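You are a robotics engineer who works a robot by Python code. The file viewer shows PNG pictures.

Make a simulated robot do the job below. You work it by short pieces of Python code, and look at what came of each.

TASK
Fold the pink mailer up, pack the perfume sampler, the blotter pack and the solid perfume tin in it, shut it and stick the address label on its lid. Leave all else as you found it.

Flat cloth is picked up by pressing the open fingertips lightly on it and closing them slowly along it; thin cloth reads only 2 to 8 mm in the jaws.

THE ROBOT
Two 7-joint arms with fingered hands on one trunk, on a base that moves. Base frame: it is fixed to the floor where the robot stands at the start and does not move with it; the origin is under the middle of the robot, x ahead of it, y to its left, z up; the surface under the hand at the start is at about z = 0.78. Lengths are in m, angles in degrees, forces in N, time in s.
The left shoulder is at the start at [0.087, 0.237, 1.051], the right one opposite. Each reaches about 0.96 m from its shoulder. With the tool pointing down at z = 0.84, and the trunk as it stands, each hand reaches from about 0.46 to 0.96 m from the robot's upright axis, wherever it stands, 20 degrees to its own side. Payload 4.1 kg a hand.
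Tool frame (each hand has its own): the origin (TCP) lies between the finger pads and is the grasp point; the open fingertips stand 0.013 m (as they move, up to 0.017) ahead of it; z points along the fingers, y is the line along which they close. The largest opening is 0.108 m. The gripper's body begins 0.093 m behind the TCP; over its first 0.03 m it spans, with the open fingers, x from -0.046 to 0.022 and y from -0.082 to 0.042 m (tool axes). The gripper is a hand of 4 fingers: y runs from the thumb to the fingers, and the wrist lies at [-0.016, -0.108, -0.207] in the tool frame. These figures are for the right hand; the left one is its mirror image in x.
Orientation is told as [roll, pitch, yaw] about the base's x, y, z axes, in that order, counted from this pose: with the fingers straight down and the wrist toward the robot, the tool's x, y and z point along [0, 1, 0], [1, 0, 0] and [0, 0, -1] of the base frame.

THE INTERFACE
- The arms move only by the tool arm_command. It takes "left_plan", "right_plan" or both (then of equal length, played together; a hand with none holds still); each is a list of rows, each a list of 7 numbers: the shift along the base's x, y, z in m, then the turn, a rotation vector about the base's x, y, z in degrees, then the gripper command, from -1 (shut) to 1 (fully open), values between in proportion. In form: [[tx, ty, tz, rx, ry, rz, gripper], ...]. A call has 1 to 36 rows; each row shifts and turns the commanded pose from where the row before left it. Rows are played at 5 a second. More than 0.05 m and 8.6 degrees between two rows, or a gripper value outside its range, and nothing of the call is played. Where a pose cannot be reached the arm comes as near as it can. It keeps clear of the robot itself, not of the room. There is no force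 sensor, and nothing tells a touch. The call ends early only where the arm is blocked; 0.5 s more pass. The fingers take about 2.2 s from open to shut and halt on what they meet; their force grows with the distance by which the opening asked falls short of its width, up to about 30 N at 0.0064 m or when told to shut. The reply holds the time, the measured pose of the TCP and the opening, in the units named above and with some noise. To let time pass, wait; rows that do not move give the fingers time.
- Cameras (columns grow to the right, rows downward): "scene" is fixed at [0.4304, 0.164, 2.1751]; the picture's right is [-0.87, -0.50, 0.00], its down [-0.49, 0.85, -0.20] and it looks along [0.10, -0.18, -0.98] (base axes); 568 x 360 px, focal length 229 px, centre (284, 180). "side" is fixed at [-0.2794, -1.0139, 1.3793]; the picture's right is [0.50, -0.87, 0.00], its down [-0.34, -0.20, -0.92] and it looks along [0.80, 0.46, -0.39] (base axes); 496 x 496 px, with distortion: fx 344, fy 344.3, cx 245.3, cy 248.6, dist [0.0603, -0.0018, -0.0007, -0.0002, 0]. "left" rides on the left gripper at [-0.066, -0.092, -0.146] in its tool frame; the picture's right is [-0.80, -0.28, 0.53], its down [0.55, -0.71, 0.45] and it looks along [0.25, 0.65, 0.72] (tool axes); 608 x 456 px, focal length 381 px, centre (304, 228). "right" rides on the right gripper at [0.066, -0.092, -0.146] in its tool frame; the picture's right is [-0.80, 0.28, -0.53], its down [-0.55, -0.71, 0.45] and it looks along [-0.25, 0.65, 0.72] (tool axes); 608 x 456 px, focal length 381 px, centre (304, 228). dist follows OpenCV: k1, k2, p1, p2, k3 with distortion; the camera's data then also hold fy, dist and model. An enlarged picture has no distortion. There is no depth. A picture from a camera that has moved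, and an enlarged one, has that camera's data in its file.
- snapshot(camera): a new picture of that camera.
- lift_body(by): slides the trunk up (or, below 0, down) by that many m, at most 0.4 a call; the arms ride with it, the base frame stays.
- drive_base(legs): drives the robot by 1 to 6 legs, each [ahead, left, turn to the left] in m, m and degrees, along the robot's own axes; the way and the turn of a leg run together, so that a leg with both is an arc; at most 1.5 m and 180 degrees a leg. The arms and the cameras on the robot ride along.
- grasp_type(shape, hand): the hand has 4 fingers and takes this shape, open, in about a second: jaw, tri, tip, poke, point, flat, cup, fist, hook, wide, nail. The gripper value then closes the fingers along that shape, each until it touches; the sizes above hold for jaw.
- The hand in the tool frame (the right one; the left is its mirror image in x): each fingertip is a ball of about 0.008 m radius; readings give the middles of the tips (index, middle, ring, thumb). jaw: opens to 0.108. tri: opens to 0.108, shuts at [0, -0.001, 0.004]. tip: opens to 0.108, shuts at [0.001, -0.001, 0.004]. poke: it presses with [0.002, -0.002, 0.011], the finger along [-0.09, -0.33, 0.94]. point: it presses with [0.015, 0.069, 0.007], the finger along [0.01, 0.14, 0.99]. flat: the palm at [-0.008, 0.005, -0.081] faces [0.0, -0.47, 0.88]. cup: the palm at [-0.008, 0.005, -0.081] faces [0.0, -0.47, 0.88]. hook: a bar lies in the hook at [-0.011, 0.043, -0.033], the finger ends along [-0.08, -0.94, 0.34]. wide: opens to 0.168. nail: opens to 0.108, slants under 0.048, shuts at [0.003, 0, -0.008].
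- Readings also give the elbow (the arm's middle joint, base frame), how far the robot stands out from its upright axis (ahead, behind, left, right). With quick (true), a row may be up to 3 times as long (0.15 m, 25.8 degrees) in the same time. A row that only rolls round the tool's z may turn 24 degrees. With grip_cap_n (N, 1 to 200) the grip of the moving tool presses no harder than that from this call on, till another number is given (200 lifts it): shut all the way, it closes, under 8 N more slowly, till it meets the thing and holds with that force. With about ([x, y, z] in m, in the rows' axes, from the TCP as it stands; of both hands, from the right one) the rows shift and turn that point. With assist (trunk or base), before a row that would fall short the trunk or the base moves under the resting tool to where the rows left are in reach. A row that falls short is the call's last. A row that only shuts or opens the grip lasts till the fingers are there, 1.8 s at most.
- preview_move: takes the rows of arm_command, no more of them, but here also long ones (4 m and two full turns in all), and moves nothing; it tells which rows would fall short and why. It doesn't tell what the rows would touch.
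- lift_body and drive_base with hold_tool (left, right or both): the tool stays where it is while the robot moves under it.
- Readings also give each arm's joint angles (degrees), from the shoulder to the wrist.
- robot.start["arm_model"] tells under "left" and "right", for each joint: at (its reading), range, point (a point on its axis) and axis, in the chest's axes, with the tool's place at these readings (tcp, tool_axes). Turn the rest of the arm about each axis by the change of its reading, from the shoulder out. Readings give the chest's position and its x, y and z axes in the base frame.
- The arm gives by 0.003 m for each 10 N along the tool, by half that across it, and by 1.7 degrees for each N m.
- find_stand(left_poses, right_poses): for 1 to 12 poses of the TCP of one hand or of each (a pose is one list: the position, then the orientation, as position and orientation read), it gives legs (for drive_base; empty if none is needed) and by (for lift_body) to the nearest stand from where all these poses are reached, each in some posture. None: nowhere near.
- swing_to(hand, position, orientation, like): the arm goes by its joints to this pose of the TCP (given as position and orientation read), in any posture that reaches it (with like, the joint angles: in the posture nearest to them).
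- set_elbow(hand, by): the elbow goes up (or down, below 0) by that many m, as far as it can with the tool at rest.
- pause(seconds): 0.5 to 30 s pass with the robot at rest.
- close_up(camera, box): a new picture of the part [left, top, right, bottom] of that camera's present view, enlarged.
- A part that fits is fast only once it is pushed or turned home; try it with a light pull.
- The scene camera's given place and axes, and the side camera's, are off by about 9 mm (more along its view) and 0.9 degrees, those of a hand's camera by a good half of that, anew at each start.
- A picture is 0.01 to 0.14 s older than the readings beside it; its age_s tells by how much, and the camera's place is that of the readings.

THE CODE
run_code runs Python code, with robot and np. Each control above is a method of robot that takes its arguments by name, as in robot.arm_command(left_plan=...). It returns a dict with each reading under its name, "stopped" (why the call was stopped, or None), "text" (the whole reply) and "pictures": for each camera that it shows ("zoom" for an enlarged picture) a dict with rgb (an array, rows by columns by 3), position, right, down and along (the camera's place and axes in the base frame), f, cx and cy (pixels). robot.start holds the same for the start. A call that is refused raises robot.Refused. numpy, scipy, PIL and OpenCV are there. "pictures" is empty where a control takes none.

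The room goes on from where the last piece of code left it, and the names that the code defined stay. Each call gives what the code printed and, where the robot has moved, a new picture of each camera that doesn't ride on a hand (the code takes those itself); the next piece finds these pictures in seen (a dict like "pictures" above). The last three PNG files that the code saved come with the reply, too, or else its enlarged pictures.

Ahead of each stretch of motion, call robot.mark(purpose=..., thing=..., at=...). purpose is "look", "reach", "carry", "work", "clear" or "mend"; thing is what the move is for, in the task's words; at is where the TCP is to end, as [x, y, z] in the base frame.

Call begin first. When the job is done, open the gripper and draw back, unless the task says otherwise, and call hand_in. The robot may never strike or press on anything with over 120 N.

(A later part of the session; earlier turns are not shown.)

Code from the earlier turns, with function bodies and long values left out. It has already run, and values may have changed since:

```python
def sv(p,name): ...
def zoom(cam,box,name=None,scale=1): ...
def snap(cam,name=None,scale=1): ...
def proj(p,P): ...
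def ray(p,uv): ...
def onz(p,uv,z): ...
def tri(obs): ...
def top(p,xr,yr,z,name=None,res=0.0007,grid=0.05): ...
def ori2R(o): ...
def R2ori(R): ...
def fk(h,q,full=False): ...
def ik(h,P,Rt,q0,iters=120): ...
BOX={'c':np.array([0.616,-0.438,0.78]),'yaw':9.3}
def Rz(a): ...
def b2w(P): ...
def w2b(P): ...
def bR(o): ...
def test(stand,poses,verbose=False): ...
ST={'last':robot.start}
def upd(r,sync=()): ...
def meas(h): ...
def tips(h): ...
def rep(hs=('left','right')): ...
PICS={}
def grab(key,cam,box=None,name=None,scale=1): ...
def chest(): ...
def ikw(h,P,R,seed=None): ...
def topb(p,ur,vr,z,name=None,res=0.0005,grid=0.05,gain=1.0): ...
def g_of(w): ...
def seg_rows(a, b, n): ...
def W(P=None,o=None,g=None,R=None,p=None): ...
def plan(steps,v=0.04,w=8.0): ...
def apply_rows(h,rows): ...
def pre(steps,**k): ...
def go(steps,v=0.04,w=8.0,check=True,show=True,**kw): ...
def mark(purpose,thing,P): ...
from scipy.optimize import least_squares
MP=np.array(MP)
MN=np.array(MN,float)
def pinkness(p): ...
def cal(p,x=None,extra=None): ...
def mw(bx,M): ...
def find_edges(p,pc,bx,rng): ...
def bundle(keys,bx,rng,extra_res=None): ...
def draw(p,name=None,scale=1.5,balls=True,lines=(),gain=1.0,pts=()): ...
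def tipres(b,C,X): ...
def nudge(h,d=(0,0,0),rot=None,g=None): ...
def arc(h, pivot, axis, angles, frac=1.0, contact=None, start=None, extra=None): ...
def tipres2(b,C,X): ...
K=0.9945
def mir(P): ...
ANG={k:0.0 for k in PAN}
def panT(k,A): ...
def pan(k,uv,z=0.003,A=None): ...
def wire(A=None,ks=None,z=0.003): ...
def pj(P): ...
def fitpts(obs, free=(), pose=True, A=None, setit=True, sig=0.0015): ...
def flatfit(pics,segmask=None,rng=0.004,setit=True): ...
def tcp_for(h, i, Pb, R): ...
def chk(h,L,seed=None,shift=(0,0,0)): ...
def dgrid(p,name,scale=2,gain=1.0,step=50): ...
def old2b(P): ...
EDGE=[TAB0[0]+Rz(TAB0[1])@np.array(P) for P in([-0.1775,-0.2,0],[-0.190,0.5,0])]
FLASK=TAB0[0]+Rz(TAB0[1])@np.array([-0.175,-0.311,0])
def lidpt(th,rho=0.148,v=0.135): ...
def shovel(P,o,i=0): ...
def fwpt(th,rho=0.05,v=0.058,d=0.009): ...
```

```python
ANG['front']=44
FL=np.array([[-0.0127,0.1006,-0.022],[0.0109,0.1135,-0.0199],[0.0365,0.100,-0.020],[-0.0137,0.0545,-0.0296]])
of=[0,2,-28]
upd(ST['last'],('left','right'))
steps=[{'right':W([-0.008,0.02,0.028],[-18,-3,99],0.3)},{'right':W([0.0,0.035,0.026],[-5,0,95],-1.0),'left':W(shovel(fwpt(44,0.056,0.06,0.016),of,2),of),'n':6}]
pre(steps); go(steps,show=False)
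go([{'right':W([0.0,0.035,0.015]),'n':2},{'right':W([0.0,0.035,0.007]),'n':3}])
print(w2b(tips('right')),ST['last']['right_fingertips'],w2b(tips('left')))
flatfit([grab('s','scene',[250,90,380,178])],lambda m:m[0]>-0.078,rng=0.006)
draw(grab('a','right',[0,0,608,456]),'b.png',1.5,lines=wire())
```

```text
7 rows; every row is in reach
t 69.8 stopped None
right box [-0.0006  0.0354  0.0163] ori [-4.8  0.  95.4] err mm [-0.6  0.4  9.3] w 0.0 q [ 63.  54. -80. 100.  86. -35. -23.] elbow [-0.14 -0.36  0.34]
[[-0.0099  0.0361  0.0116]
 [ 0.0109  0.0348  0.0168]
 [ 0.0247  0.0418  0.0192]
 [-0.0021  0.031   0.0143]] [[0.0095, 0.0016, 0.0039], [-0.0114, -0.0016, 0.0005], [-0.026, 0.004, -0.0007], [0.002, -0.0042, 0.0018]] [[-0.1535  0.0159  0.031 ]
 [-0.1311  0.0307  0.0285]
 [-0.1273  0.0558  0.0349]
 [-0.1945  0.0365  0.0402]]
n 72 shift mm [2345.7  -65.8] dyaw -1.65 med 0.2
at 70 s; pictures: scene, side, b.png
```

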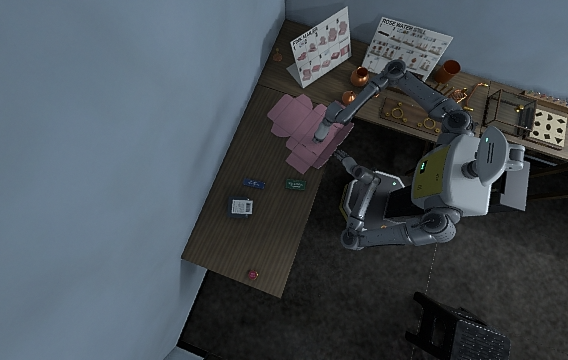

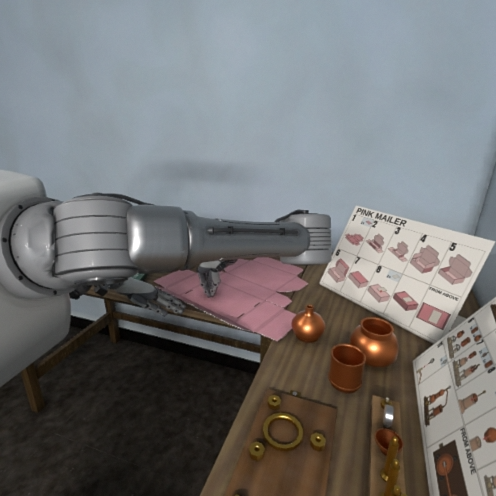

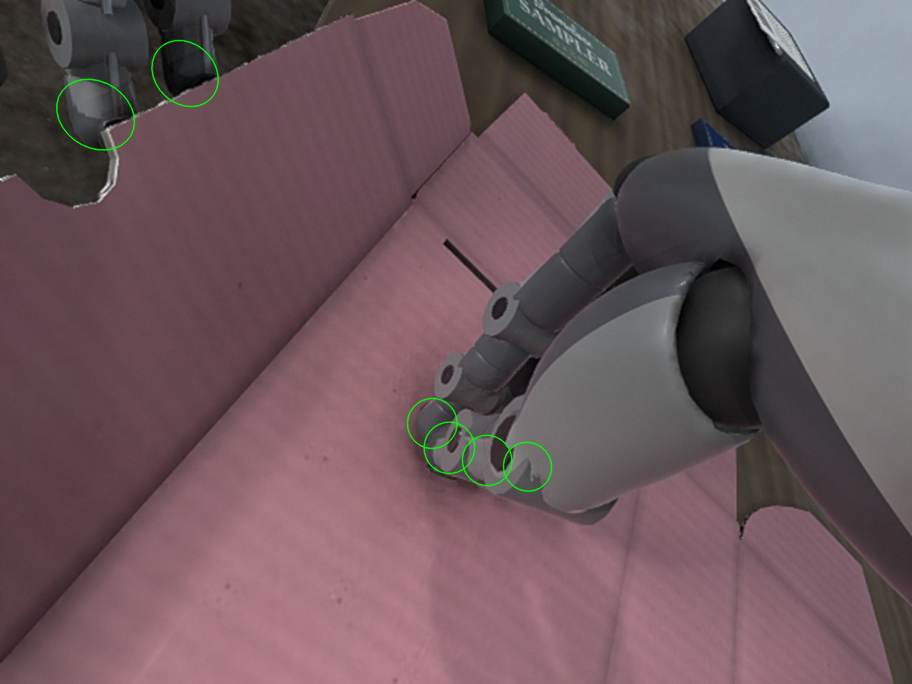

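```python
BOX['c']=b2w([-2.3457*np.cos(np.radians(1.65))+0.0658*np.sin(np.radians(1.65))*-1*-1*-1,0,0])*0+np.array([0.5185,-0.4565,0.78]); BOX['yaw']=-6.96
def flatfit(pics,segmask=None,rng=0.004,setit=True):
    b0=np.array([BOX['c'][0],BOX['c'][1],0.7834,BOX['yaw'],K]); bi=b0[[0,1,3]].copy()
    for it in range(4):
        D=[]
        for p in pics:
            pc=cal(p); E=find_edges(p,pc,b0,rng if it<2 else 0.003)
            if len(E)==0: continue
            for i,u_,v_ in E:
                i=int(i)
                if segmask is None or segmask(MP[i]): D.append((i,onz(pc,(u_,v_),0.7834)))
        idx=np.array([d[0] for d in D]); Pw=np.array([d[1] for d in D])
        f=lambda x:np.r_[((((Pw-np.r_[x[:2],0])@Rz(x[2]))[:,:2]/K-MP[idx])*MN[idx]).sum(1)*1000,(x-bi)*[10,10,0.05]]
        sol=least_squares(f,b0[[0,1,3]],loss='soft_l1',f_scale=0.6,x_scale=[0.001,0.001,0.2]); b0[[0,1,3]]=sol.x
    print('n',len(idx),'shift mm',np.round(w2b(np.r_[b0[:2],0.78])[:2]*1000,1),'dyaw',round(b0[3]-BOX['yaw'],2),'med',np.round(np.median(np.abs(sol.fun)),2))
    if setit: BOX['c']=np.r_[b0[:2],0.78]; BOX['yaw']=float(b0[3])
flatfit([PICS['s']],lambda m:m[0]>-0.078,rng=0.016); print(BOX)
draw(PICS['s'],'a.png',2,lines=wire(),gain=1.3)
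draw(PICS['a'],'b.png',1.5,lines=wire())
rep(); print(w2b(tips('left')))
```

```text
n 175 shift mm [13.8  1.6] dyaw -1.6 med 0.26
{'c': array([ 0.5324, -0.4566,  0.78  ]), 'yaw': -8.562850162636428}
t 69.8 stopped None
left box [-0.2527  0.0662  0.0124] ori [  0.1   1.9 -26.4] err mm [-2.9 -0.4  0. ] w 0.0001 q [ 39.  31. -74. 128.  20. -77.  49.] elbow [-0.5   0.42  0.15]
right box [-0.0153  0.0335  0.0163] ori [-4.8  0.  97. ] err mm [-0.6  0.3  9.3] w 0.0 q [ 63.  54. -80. 100.  86. -35. -23.] elbow [-0.14 -0.37  0.34]
[[-0.1677  0.0097  0.031 ]
 [-0.1457  0.0252  0.0285]
 [-0.1425  0.0504  0.0349]
 [-0.2091  0.0292  0.0402]]
at 70 s; pictures: a.png, b.png
```

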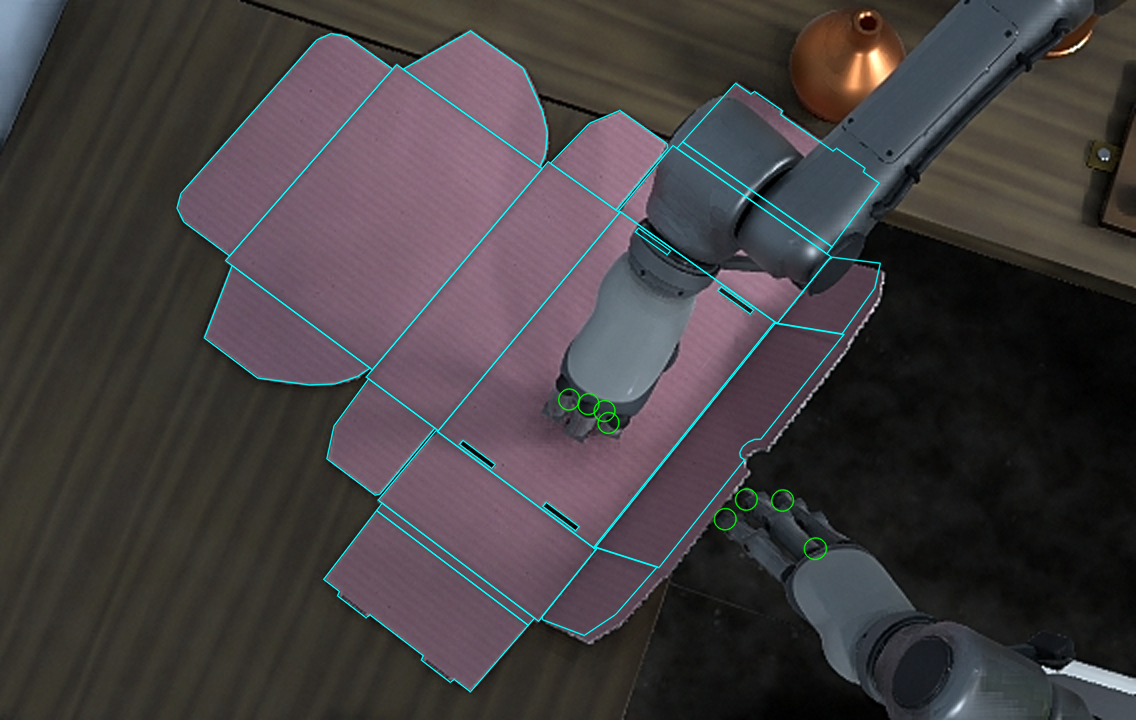

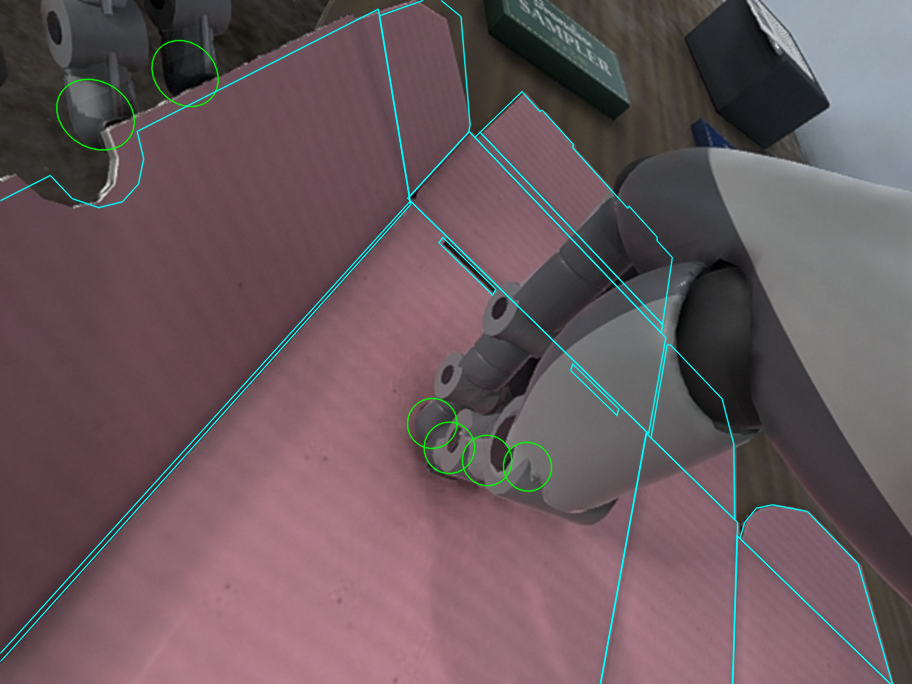

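```python
upd(ST['last'],('left',))
mark('work','pink mailer',shovel(fwpt(118,0.056),of,2))
go([{'left':W(shovel(fwpt(t,0.056,0.056,d),of,2),of)} for t,d in((42,0.011),(54,0.009),(66,0.008),(78,0.007),(90,0.007))])
print(w2b(tips('left')))
grab('s','scene',[250,90,380,178]); flatfit([PICS['s']],lambda m:m[0]>-0.078,rng=0.012)
ANG['front']=88
draw(PICS['s'],'a.png',2,lines=wire(),gain=1.3)
draw(grab('a','right',[0,0,608,456]),'b.png',1.5,lines=wire())
```

```text
t 71.3 stopped None
left box [-0.188   0.0703  0.0395] ori [  0.1   2.5 -28.2] err mm [ 1.5 -0.7 -1.5] w 0.0001 q [ 47.  30. -70. 122.  30. -74.  45.] elbow [-0.45  0.41  0.19]
[[-0.1047  0.0111  0.0571]
 [-0.08    0.0256  0.0559]
 [-0.0801  0.0514  0.0579]
 [-0.1455  0.0318  0.0667]]
n 149 shift mm [ 0.1 -0.1] dyaw 0.02 med 0.26
at 72 s; pictures: scene, side, a.png, b.png
```

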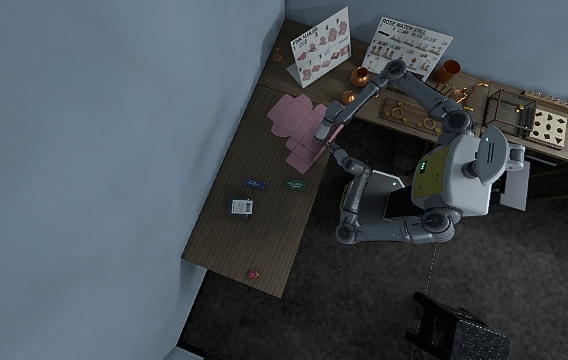

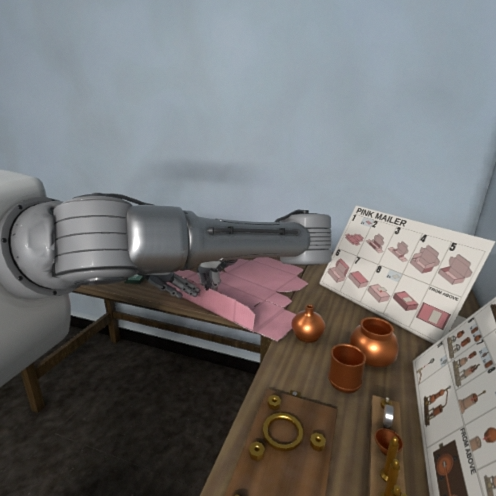

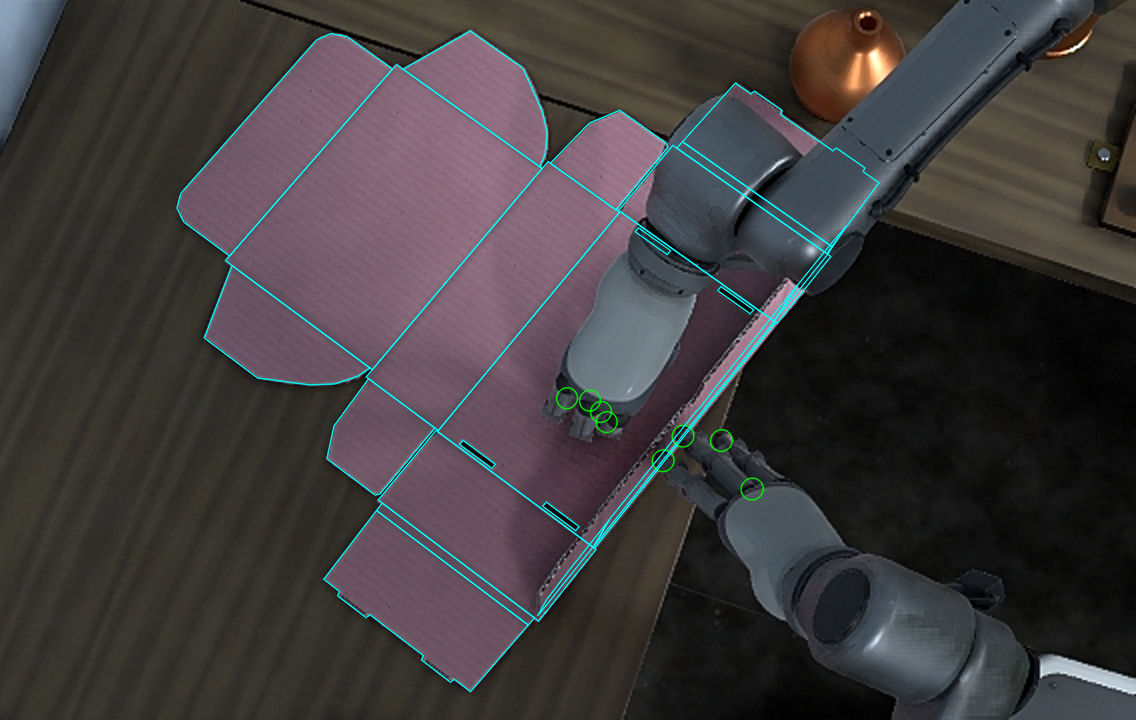

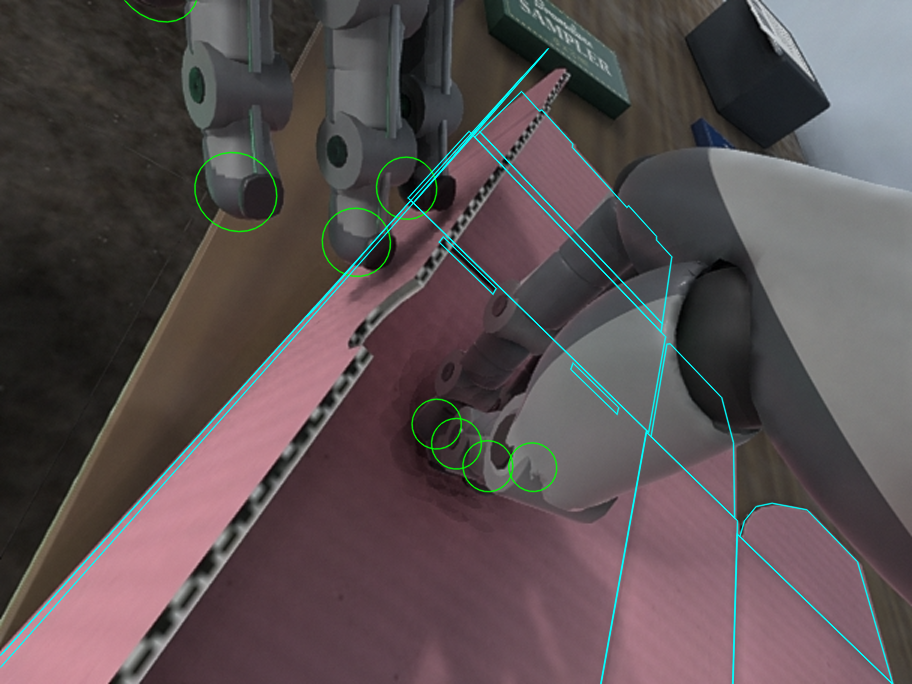

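```python
upd(ST['last'],('left',))
go([{'left':W(shovel(fwpt(t,0.055,0.054,0.0085),of,2),of)} for t in(109,120)])
grab('a','right',[0,0,608,456]); draw(PICS['a'],'a.png',1.5,lines=wire(dict(ANG,front=120)))
mark('clear','pink mailer',shovel([-0.11,0.054,0.06],of,2))
go([{'left':W(shovel([-0.108,0.054,0.058],of,2),of),'v':0.02}])
grab('a2','right',[0,0,608,456]); draw(PICS['a2'],'b.png',1.5,lines=wire(dict(ANG,front=90)))
```

```text
t 73.0 stopped None
left box [-0.1622  0.0699  0.0407] ori [  0.1   1.2 -28.1] err mm [0.3 0.9 3.8] w 0.0001 q [ 48.  28. -69. 118.  31. -72.  43.] elbow [-0.44  0.4   0.19]
t 74.6 stopped None
left box [-0.212   0.0692  0.0453] ori [  0.5   0.5 -27.7] err mm [2.  0.2 3.8] w 0.0001 q [ 44.  31. -70. 126.  26. -76.  47.] elbow [-0.47  0.42  0.18]
at 75 s; pictures: scene, side, a.png, b.png
```

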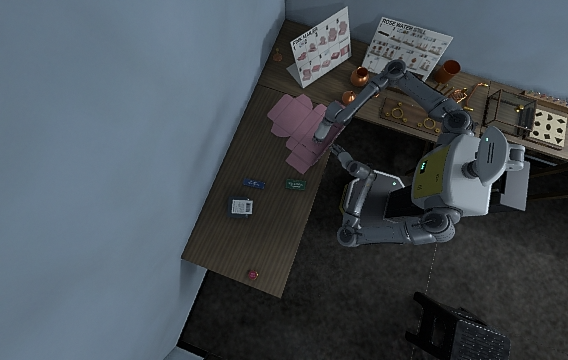

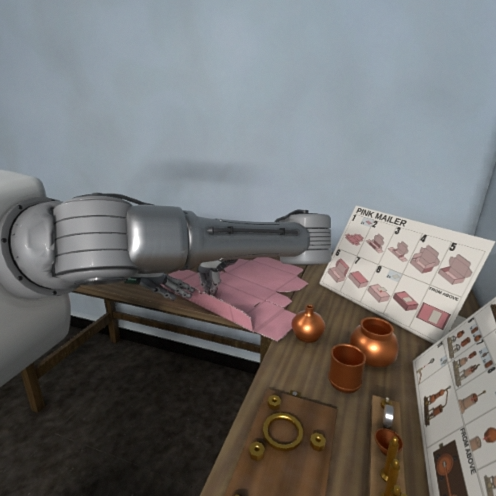

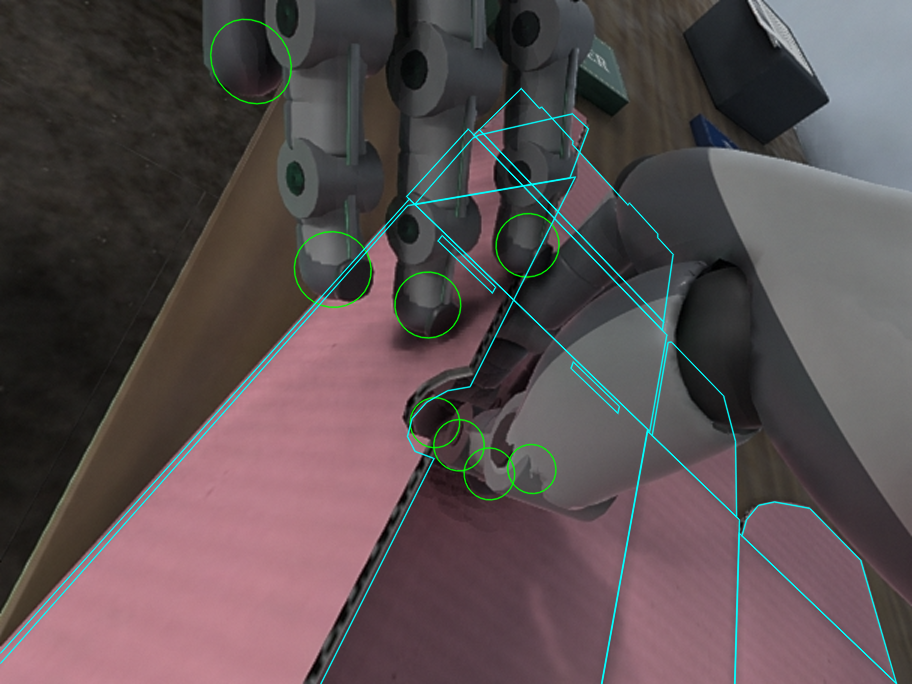

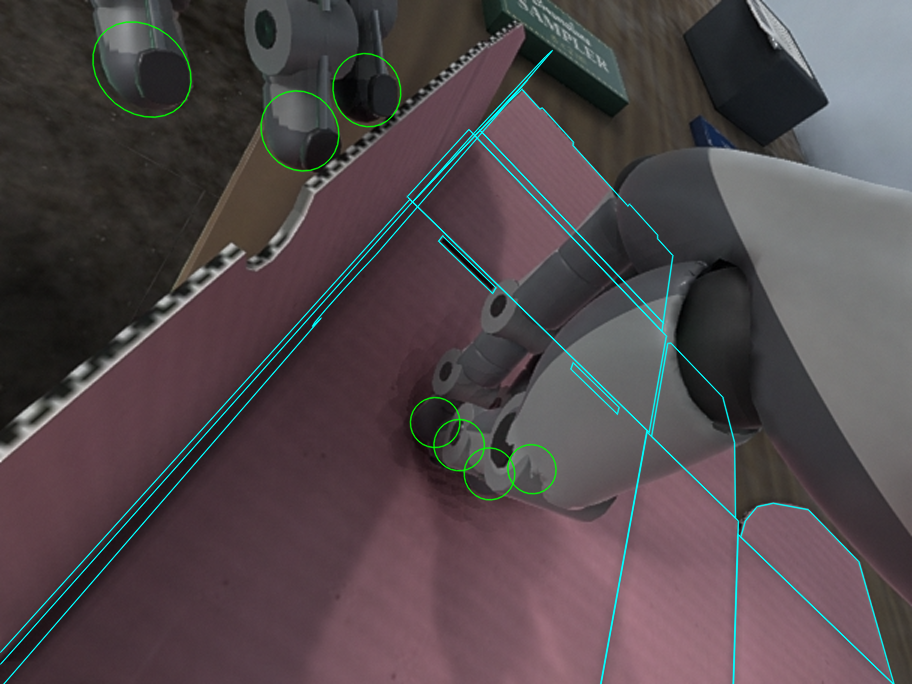

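```python
ANG['front']=75
fitpts([('a2','front',(-0.1488,0.0105),0.003,(316,192),1.5),('a2','front',(-0.1488,-0.0105),0.003,(243,252),1.5),('a2','feL',(-0.1436,0.167),0.003,(520,28),1.5)],['front'],pose=False)
print(w2b(tips('left')))
draw(grab('c2','side',[130,250,290,380]),'c.png',2,lines=wire(ks=['front','feL','feR','floor']),balls=False)
draw(grab('a3','right',[100,0,400,225]),'a.png',1.5,lines=wire(),balls=False)
```

```text
shift mm (u,v) [0. 0.] yaw -0.0 {'front': np.float64(76.8)} res mm [-1.4  1.6 -0.1  0.9  1.1 -1.9]
[[-0.1287  0.011   0.0663]
 [-0.1036  0.027   0.0682]
 [-0.1017  0.0511  0.0712]
 [-0.17    0.0314  0.0743]]
at 75 s; pictures: c.png, a.png
```

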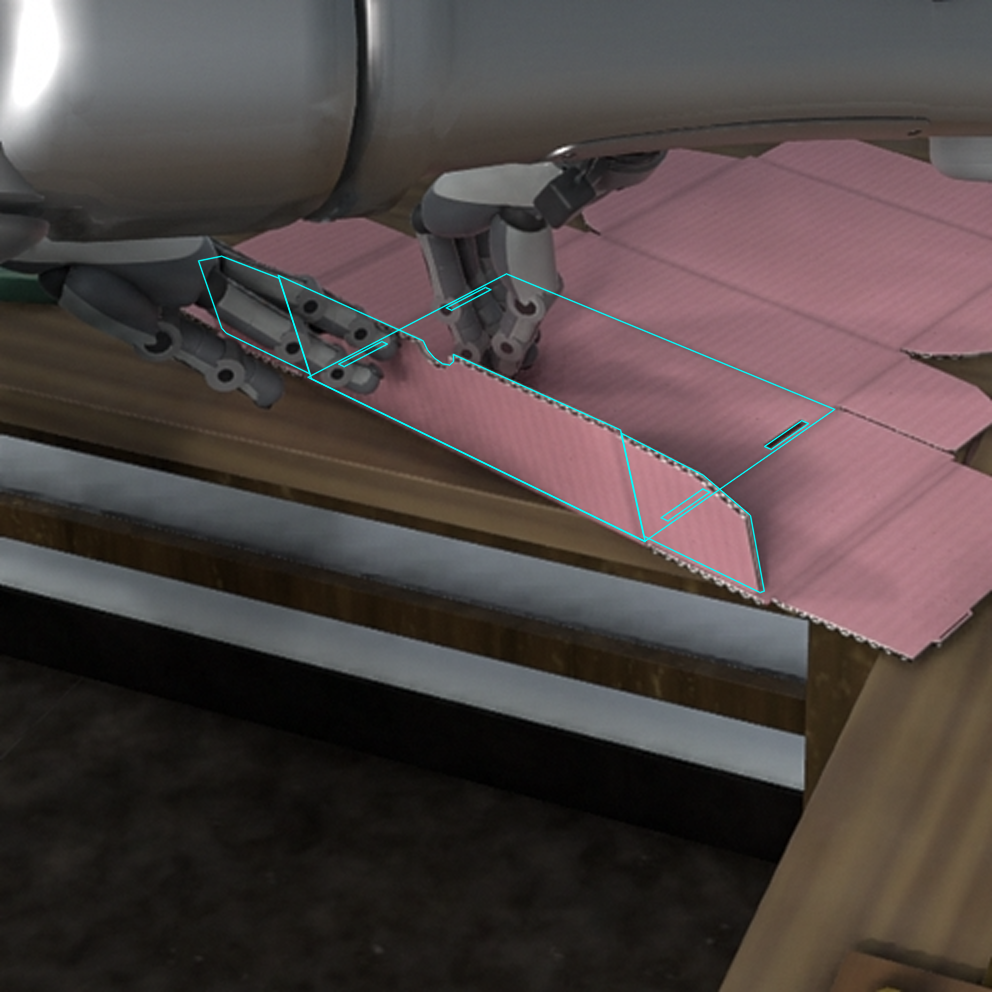

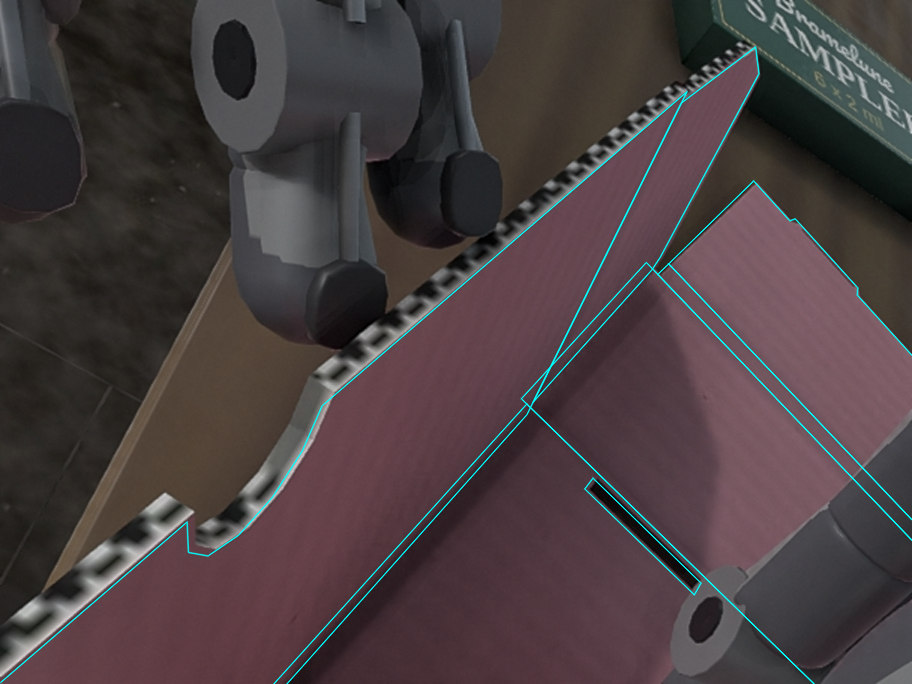

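```python
upd(ST['last'],('left','right'))
mark('work','pink mailer',shovel(fwpt(150,0.055),[0,20,-28],2))
go([{'left':nudge('left',[-0.014,0,-0.014])},{'right':W([-0.005,0.033,0.024],[-3,0,95])},{'right':W([0.04,0.033,0.022],[0,0,95])},{'right':W([0.04,0.033,0.0075]),'n':3}])
grab('a2','right',[0,0,608,456]); grab('s','scene',[250,90,380,178]); flatfit([PICS['s']],lambda m:m[0]>-0.078,rng=0.012)
ANG['front']=70
draw(PICS['a2'],'b.png',1.5,lines=wire()); print(w2b(tips('left')))
```

```text
t 77.2 stopped None
left box [-0.2275  0.0703  0.0277] ori [  0.1   1.7 -27.7] err mm [-1.5  1.1 -3.6] w 0.0001 q [ 42.  31. -72. 126.  24. -76.  46.] elbow [-0.48  0.42  0.17]
right box [0.0362 0.0348 0.0164] ori [ 0.2 -0.3 95. ] err mm [-3.8  1.8  8.9] w 0.0 q [ 64.  48. -75.  82. 104. -44. -40.] elbow [-0.14 -0.33  0.34]
n 173 shift mm [12.6  1. ] dyaw -0.51 med 0.28
[[-0.156   0.0097  0.0476]
 [-0.1365  0.0257  0.0415]
 [-0.1314  0.0499  0.0512]
 [-0.1978  0.0296  0.0556]]
at 78 s; pictures: scene, side, b.png
```

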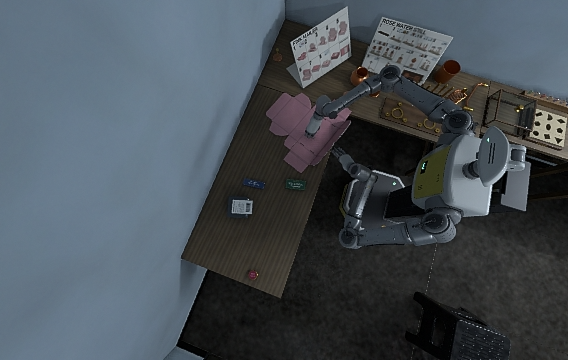

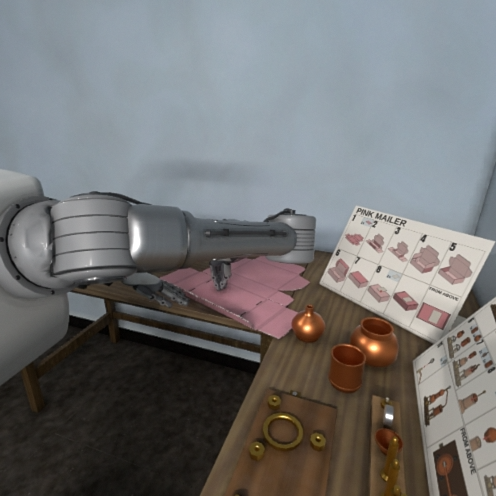

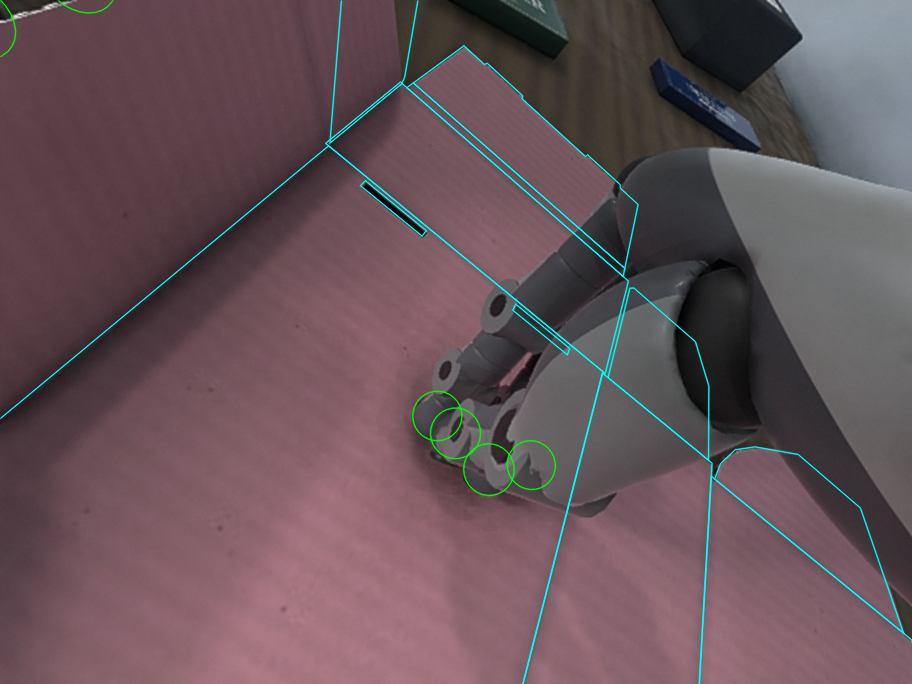

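```python
draw(grab('c2','side',[130,250,290,380]),'c.png',2,lines=wire(dict(ANG,front=55),ks=['front','feL','feR','floor']),balls=True)
draw(PICS['s'],'a.png',2,lines=wire(dict(ANG,front=55)),gain=1.3)
```

```text
at 79 s; pictures: c.png, a.png
```

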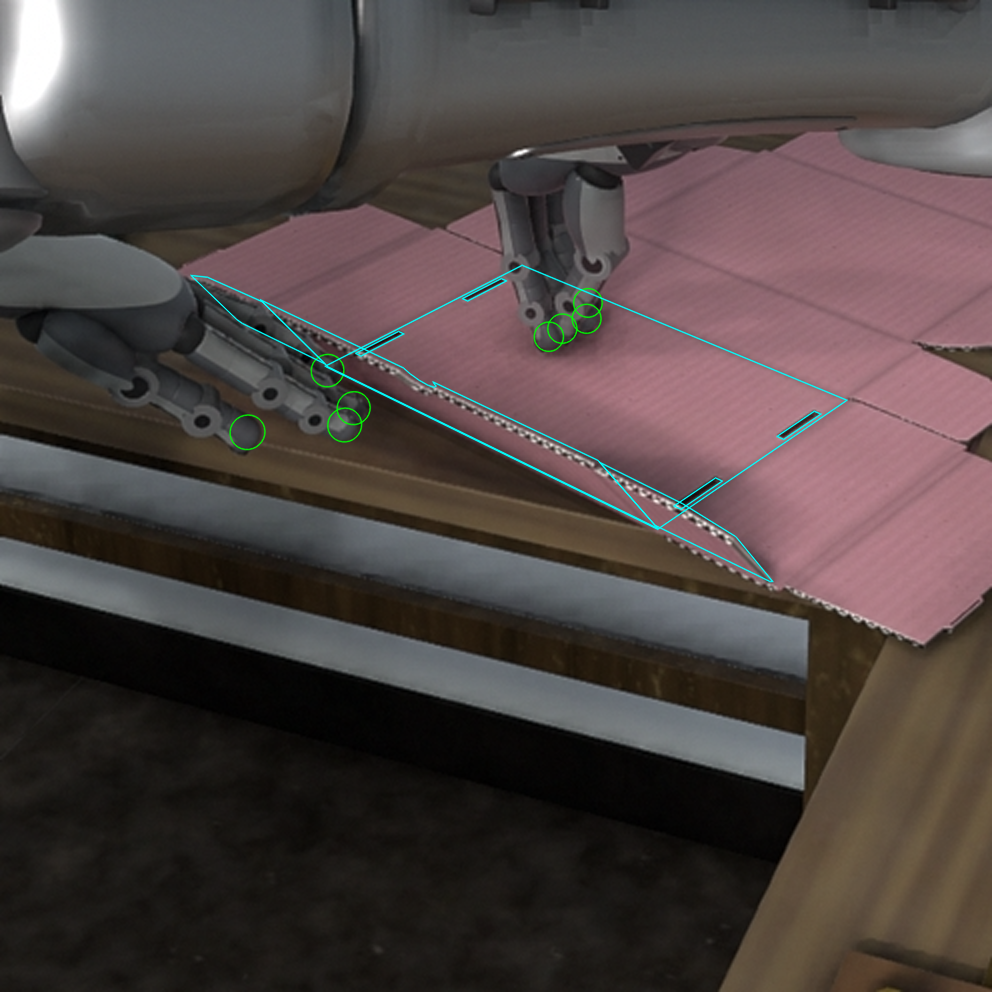

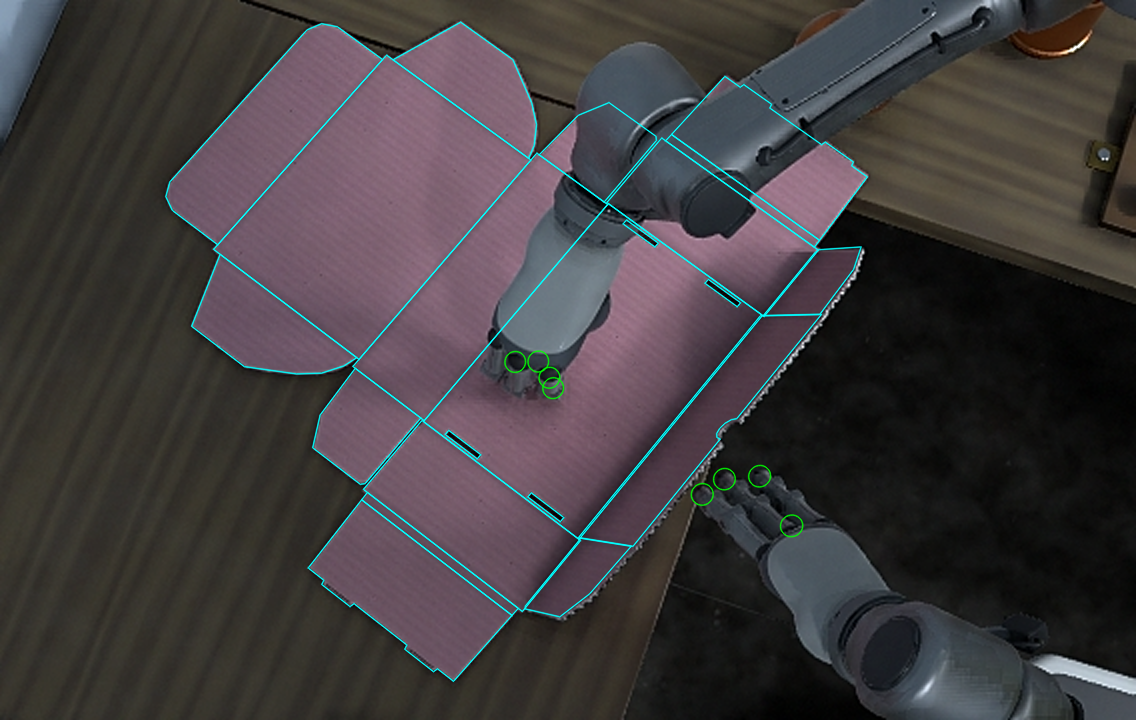

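```python
ANG['front']=53
upd(ST['last'],('left',))
steps=[{'left':W(shovel(fwpt(t,0.054,0.054,d),[0,pp,-28],2),[0,pp,-28])} for t,d,pp in((52,0.012,2),(66,0.009,2),(82,0.008,4),(98,0.008,8),(113,0.008,13),(128,0.008,18),(142,0.008,23),(155,0.007,27))]
pre(steps); go(steps)
print(w2b(tips('left')))
draw(grab('c2','side',[130,250,290,380]),'c.png',2,lines=wire(dict(ANG,front=152),ks=['front','feL','feR','floor']),balls=True)
draw(grab('a2','right',[0,0,608,456]),'b.png',1.5,lines=wire(dict(ANG,front=152)))
r=upd(robot.pause(seconds=3))
```

```text
8 rows; every row is in reach
t 81.0 stopped None
left box [-0.1365  0.0678  0.0683] ori [  0.   23.9 -28.6] err mm [-2.  -0.1 10.1] w 0.0001 q [ 64.  19. -67.  97.  60. -85.  35.] elbow [-0.37  0.34  0.27]
[[-0.0532  0.0082  0.0483]
 [-0.0446  0.0268  0.0354]
 [-0.0215  0.0464  0.052 ]
 [-0.0888  0.0261  0.0733]]
at 85 s; pictures: scene, side, c.png, b.png
```

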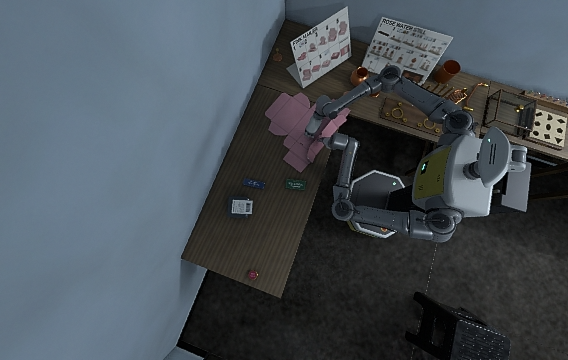

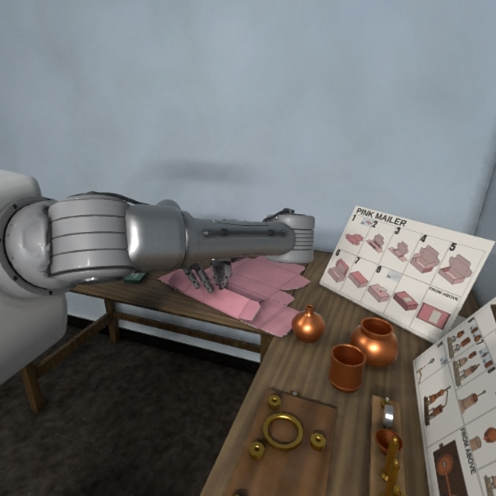

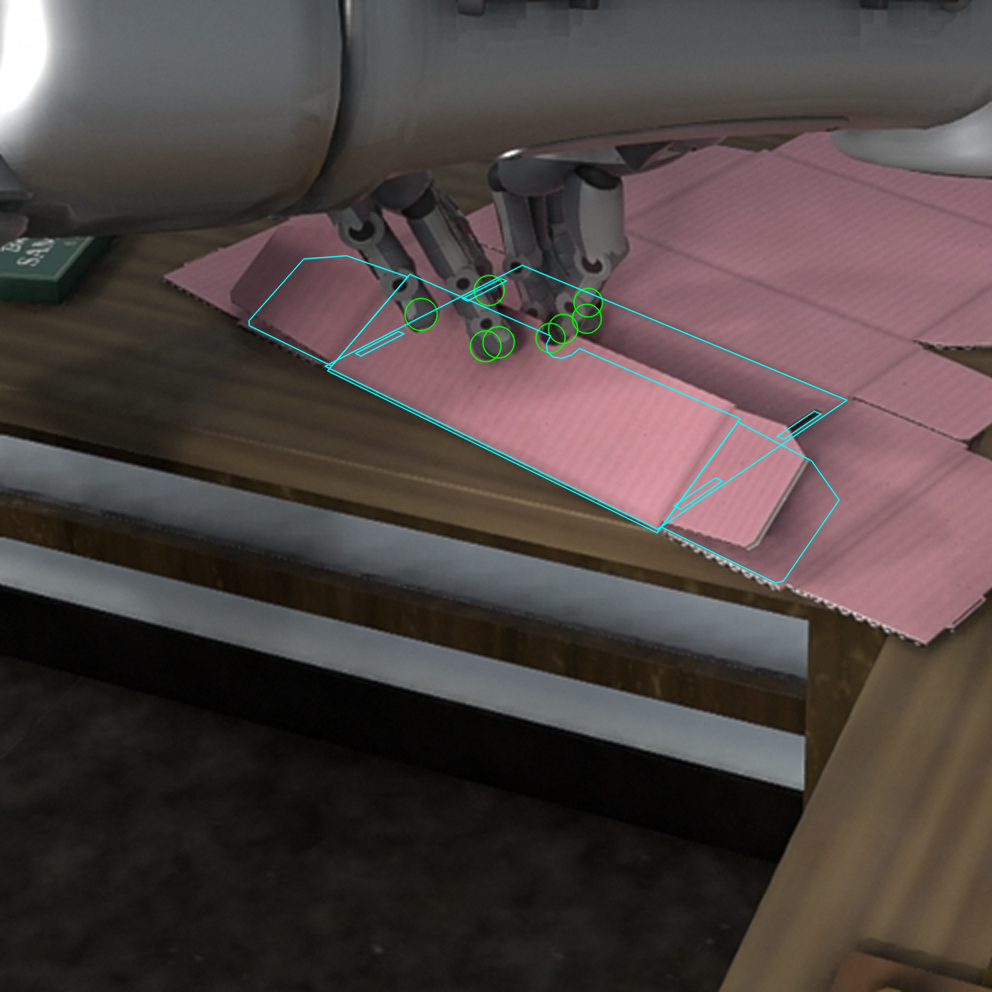

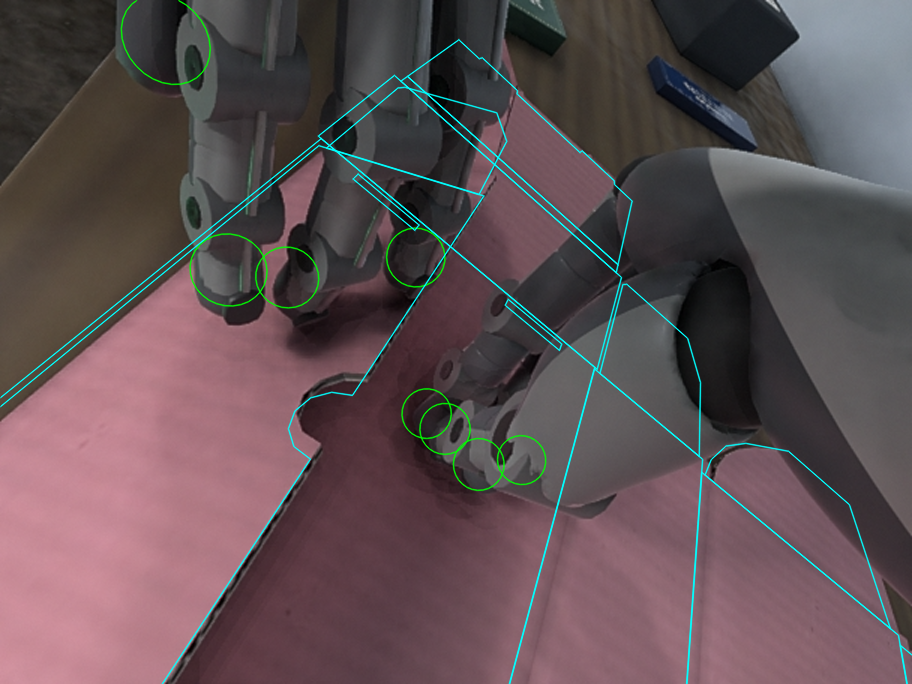

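```python
mark('clear','pink mailer',shovel([-0.15,0.06,0.075],[0,5,-30],2))
go([{'left':W(shovel(P,[0,pp,-28],2),[0,pp,-28])} for P,pp in((fwpt(125,0.054,0.054),20),(fwpt(95,0.054,0.054),12),([-0.125,0.056,0.052],6),([-0.15,0.06,0.06],4))])
grab('s','scene',[250,90,380,178]); flatfit([PICS['s']],lambda m:m[0]>-0.078,rng=0.012)
draw(grab('c2','side',[130,250,290,380]),'c.png',2,lines=wire(dict(ANG,front=70),ks=['front','feL','feR','floor']),balls=True)
draw(PICS['s'],'a.png',2,lines=wire(dict(ANG,front=70)),gain=1.3)
```

```text
t 86.5 stopped None
left box [-0.2557  0.0747  0.0472] ori [  0.    4.2 -27.9] err mm [ 0.7 -0.6  0.2] w 0.0001 q [ 45.  33. -72. 131.  29. -79.  48.] elbow [-0.49  0.43  0.19]
n 161 shift mm [ 6.3 -0. ] dyaw 0.61 med 0.3
at 86 s; pictures: scene, side, c.png, a.png
```

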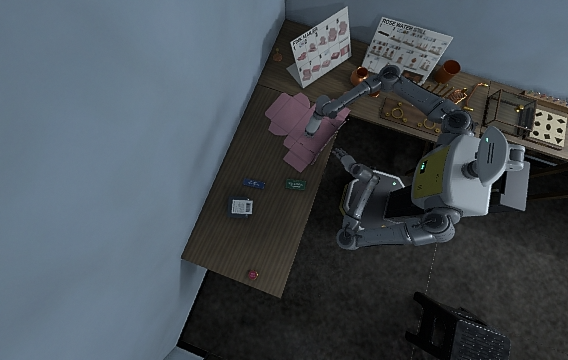

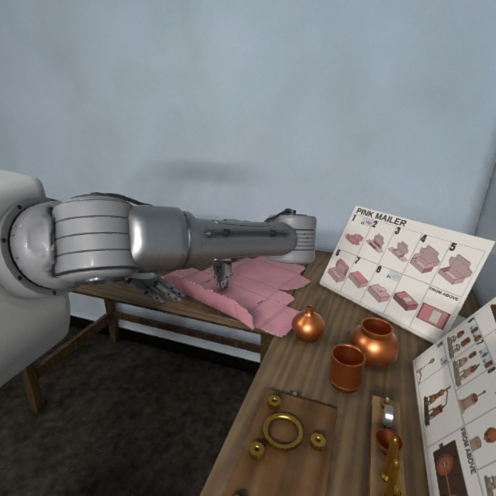

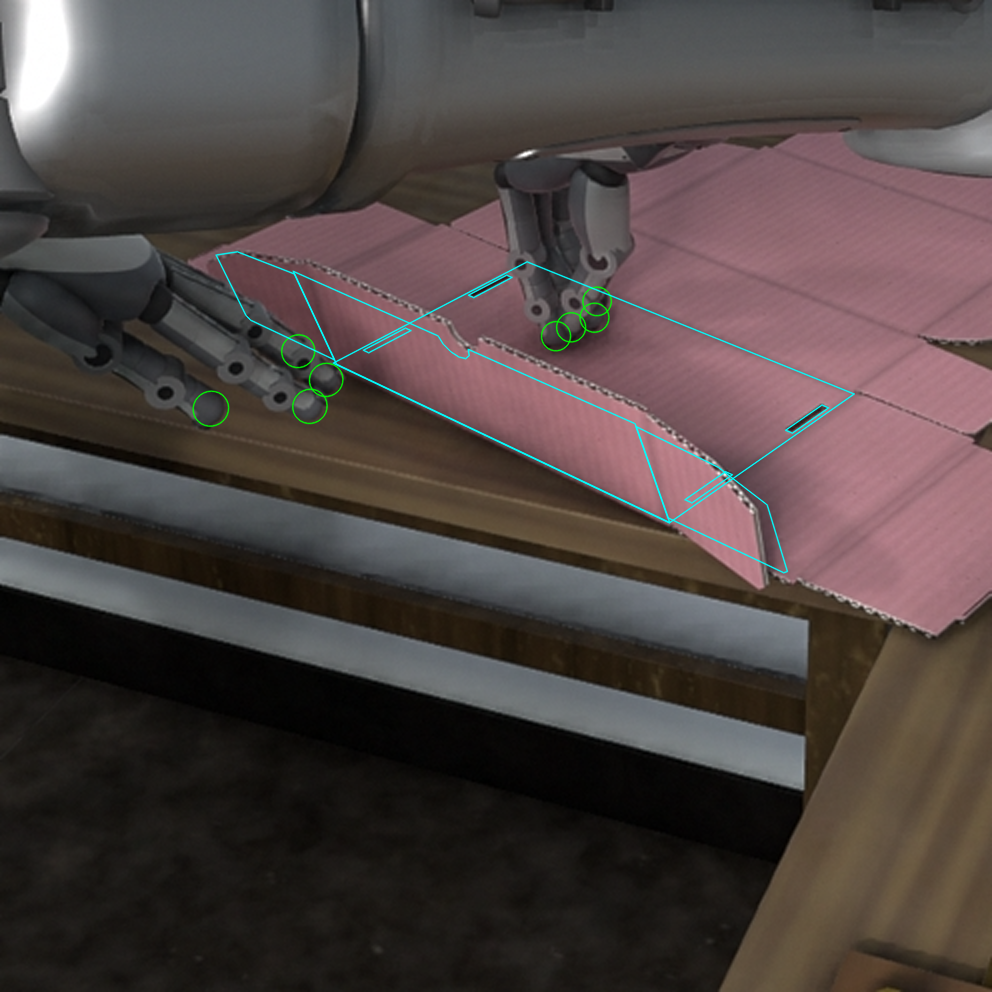

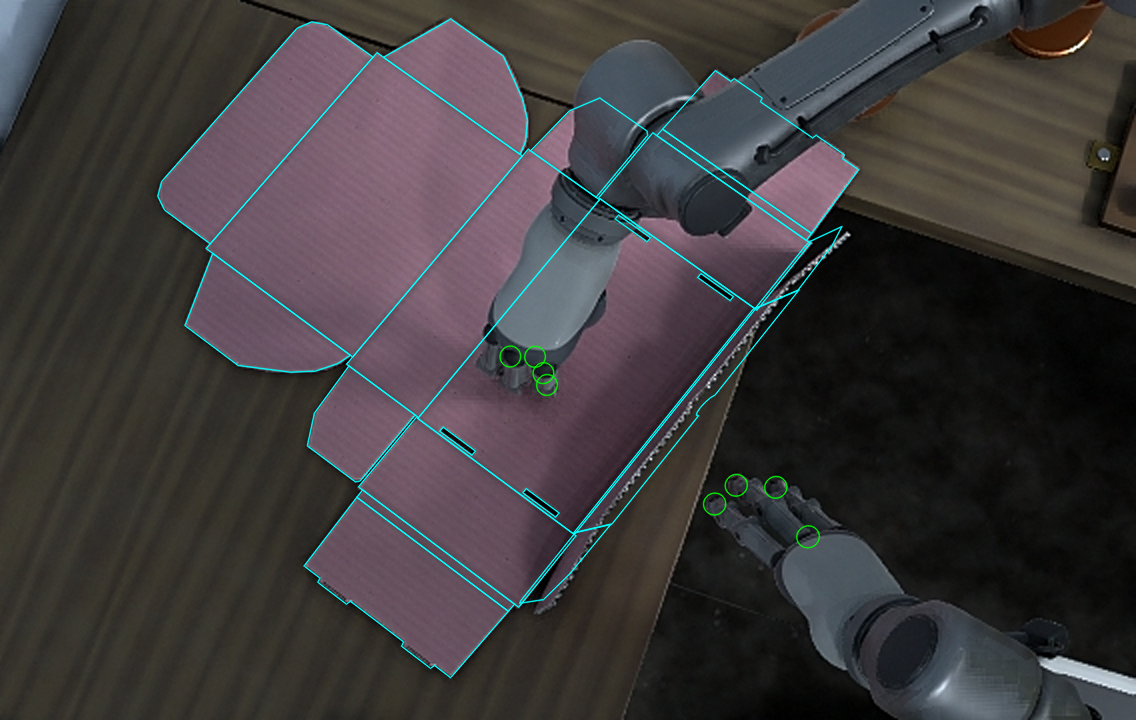

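```python
ANG['front']=82; ANG['feL']=-12; ANG['feR']=-12
fitpts([('c2','front',(-0.1488,-0.0105),0.003,(483,338),2),('c2','front',(-0.1488,0.0105),0.003,(448,320),2),('c2','feR',(-0.131,-0.1918),0.003,(760,508),2),('c2','feR',(-0.083,-0.1918),0.003,(769,580),2),('s','feR',(-0.131,-0.1918),0.003,(846,232),2),('s','feL',(-0.131,0.1918),0.003,(537,611),2)],['front','feL','feR'],pose=False)
draw(grab('c3','side',[225,310,275,360]),'c.png',2,balls=False,lines=wire(ks=['feR']))
draw(grab('s3','scene',[298,145,328,172]),'a.png',2,gain=1.6,balls=False,lines=wire(ks=['feL']))
draw(grab('b','left',[0,0,608,456]),'b.png',1.5,lines=wire(),gain=1.3)
print('edge',w2b(EDGE),'flask',w2b(FLASK),'robot',w2b(chest()[0]),BOX)
```

```text
shift mm (u,v) [-0.  0.] yaw -0.0 {'front': np.float64(77.6), 'feL': np.float64(-6.3), 'feR': np.float64(-9.1)} res mm [-0.9 -0.1  1.6  2.3  0.   0.8  1.6  2.7 -0.2 -1.   5.7 -8.1]
edge [[-0.0513 -0.2131  0.    ]
 [-0.2714  0.4516  0.    ]] flask [-0.0159 -0.3183  0.    ] robot [-0.6881 -0.0573  0.4075] {'c': array([ 0.5513, -0.4586,  0.78  ]), 'yaw': np.float64(-8.445991543340275)}
at 86 s; pictures: c.png, a.png, b.png
```

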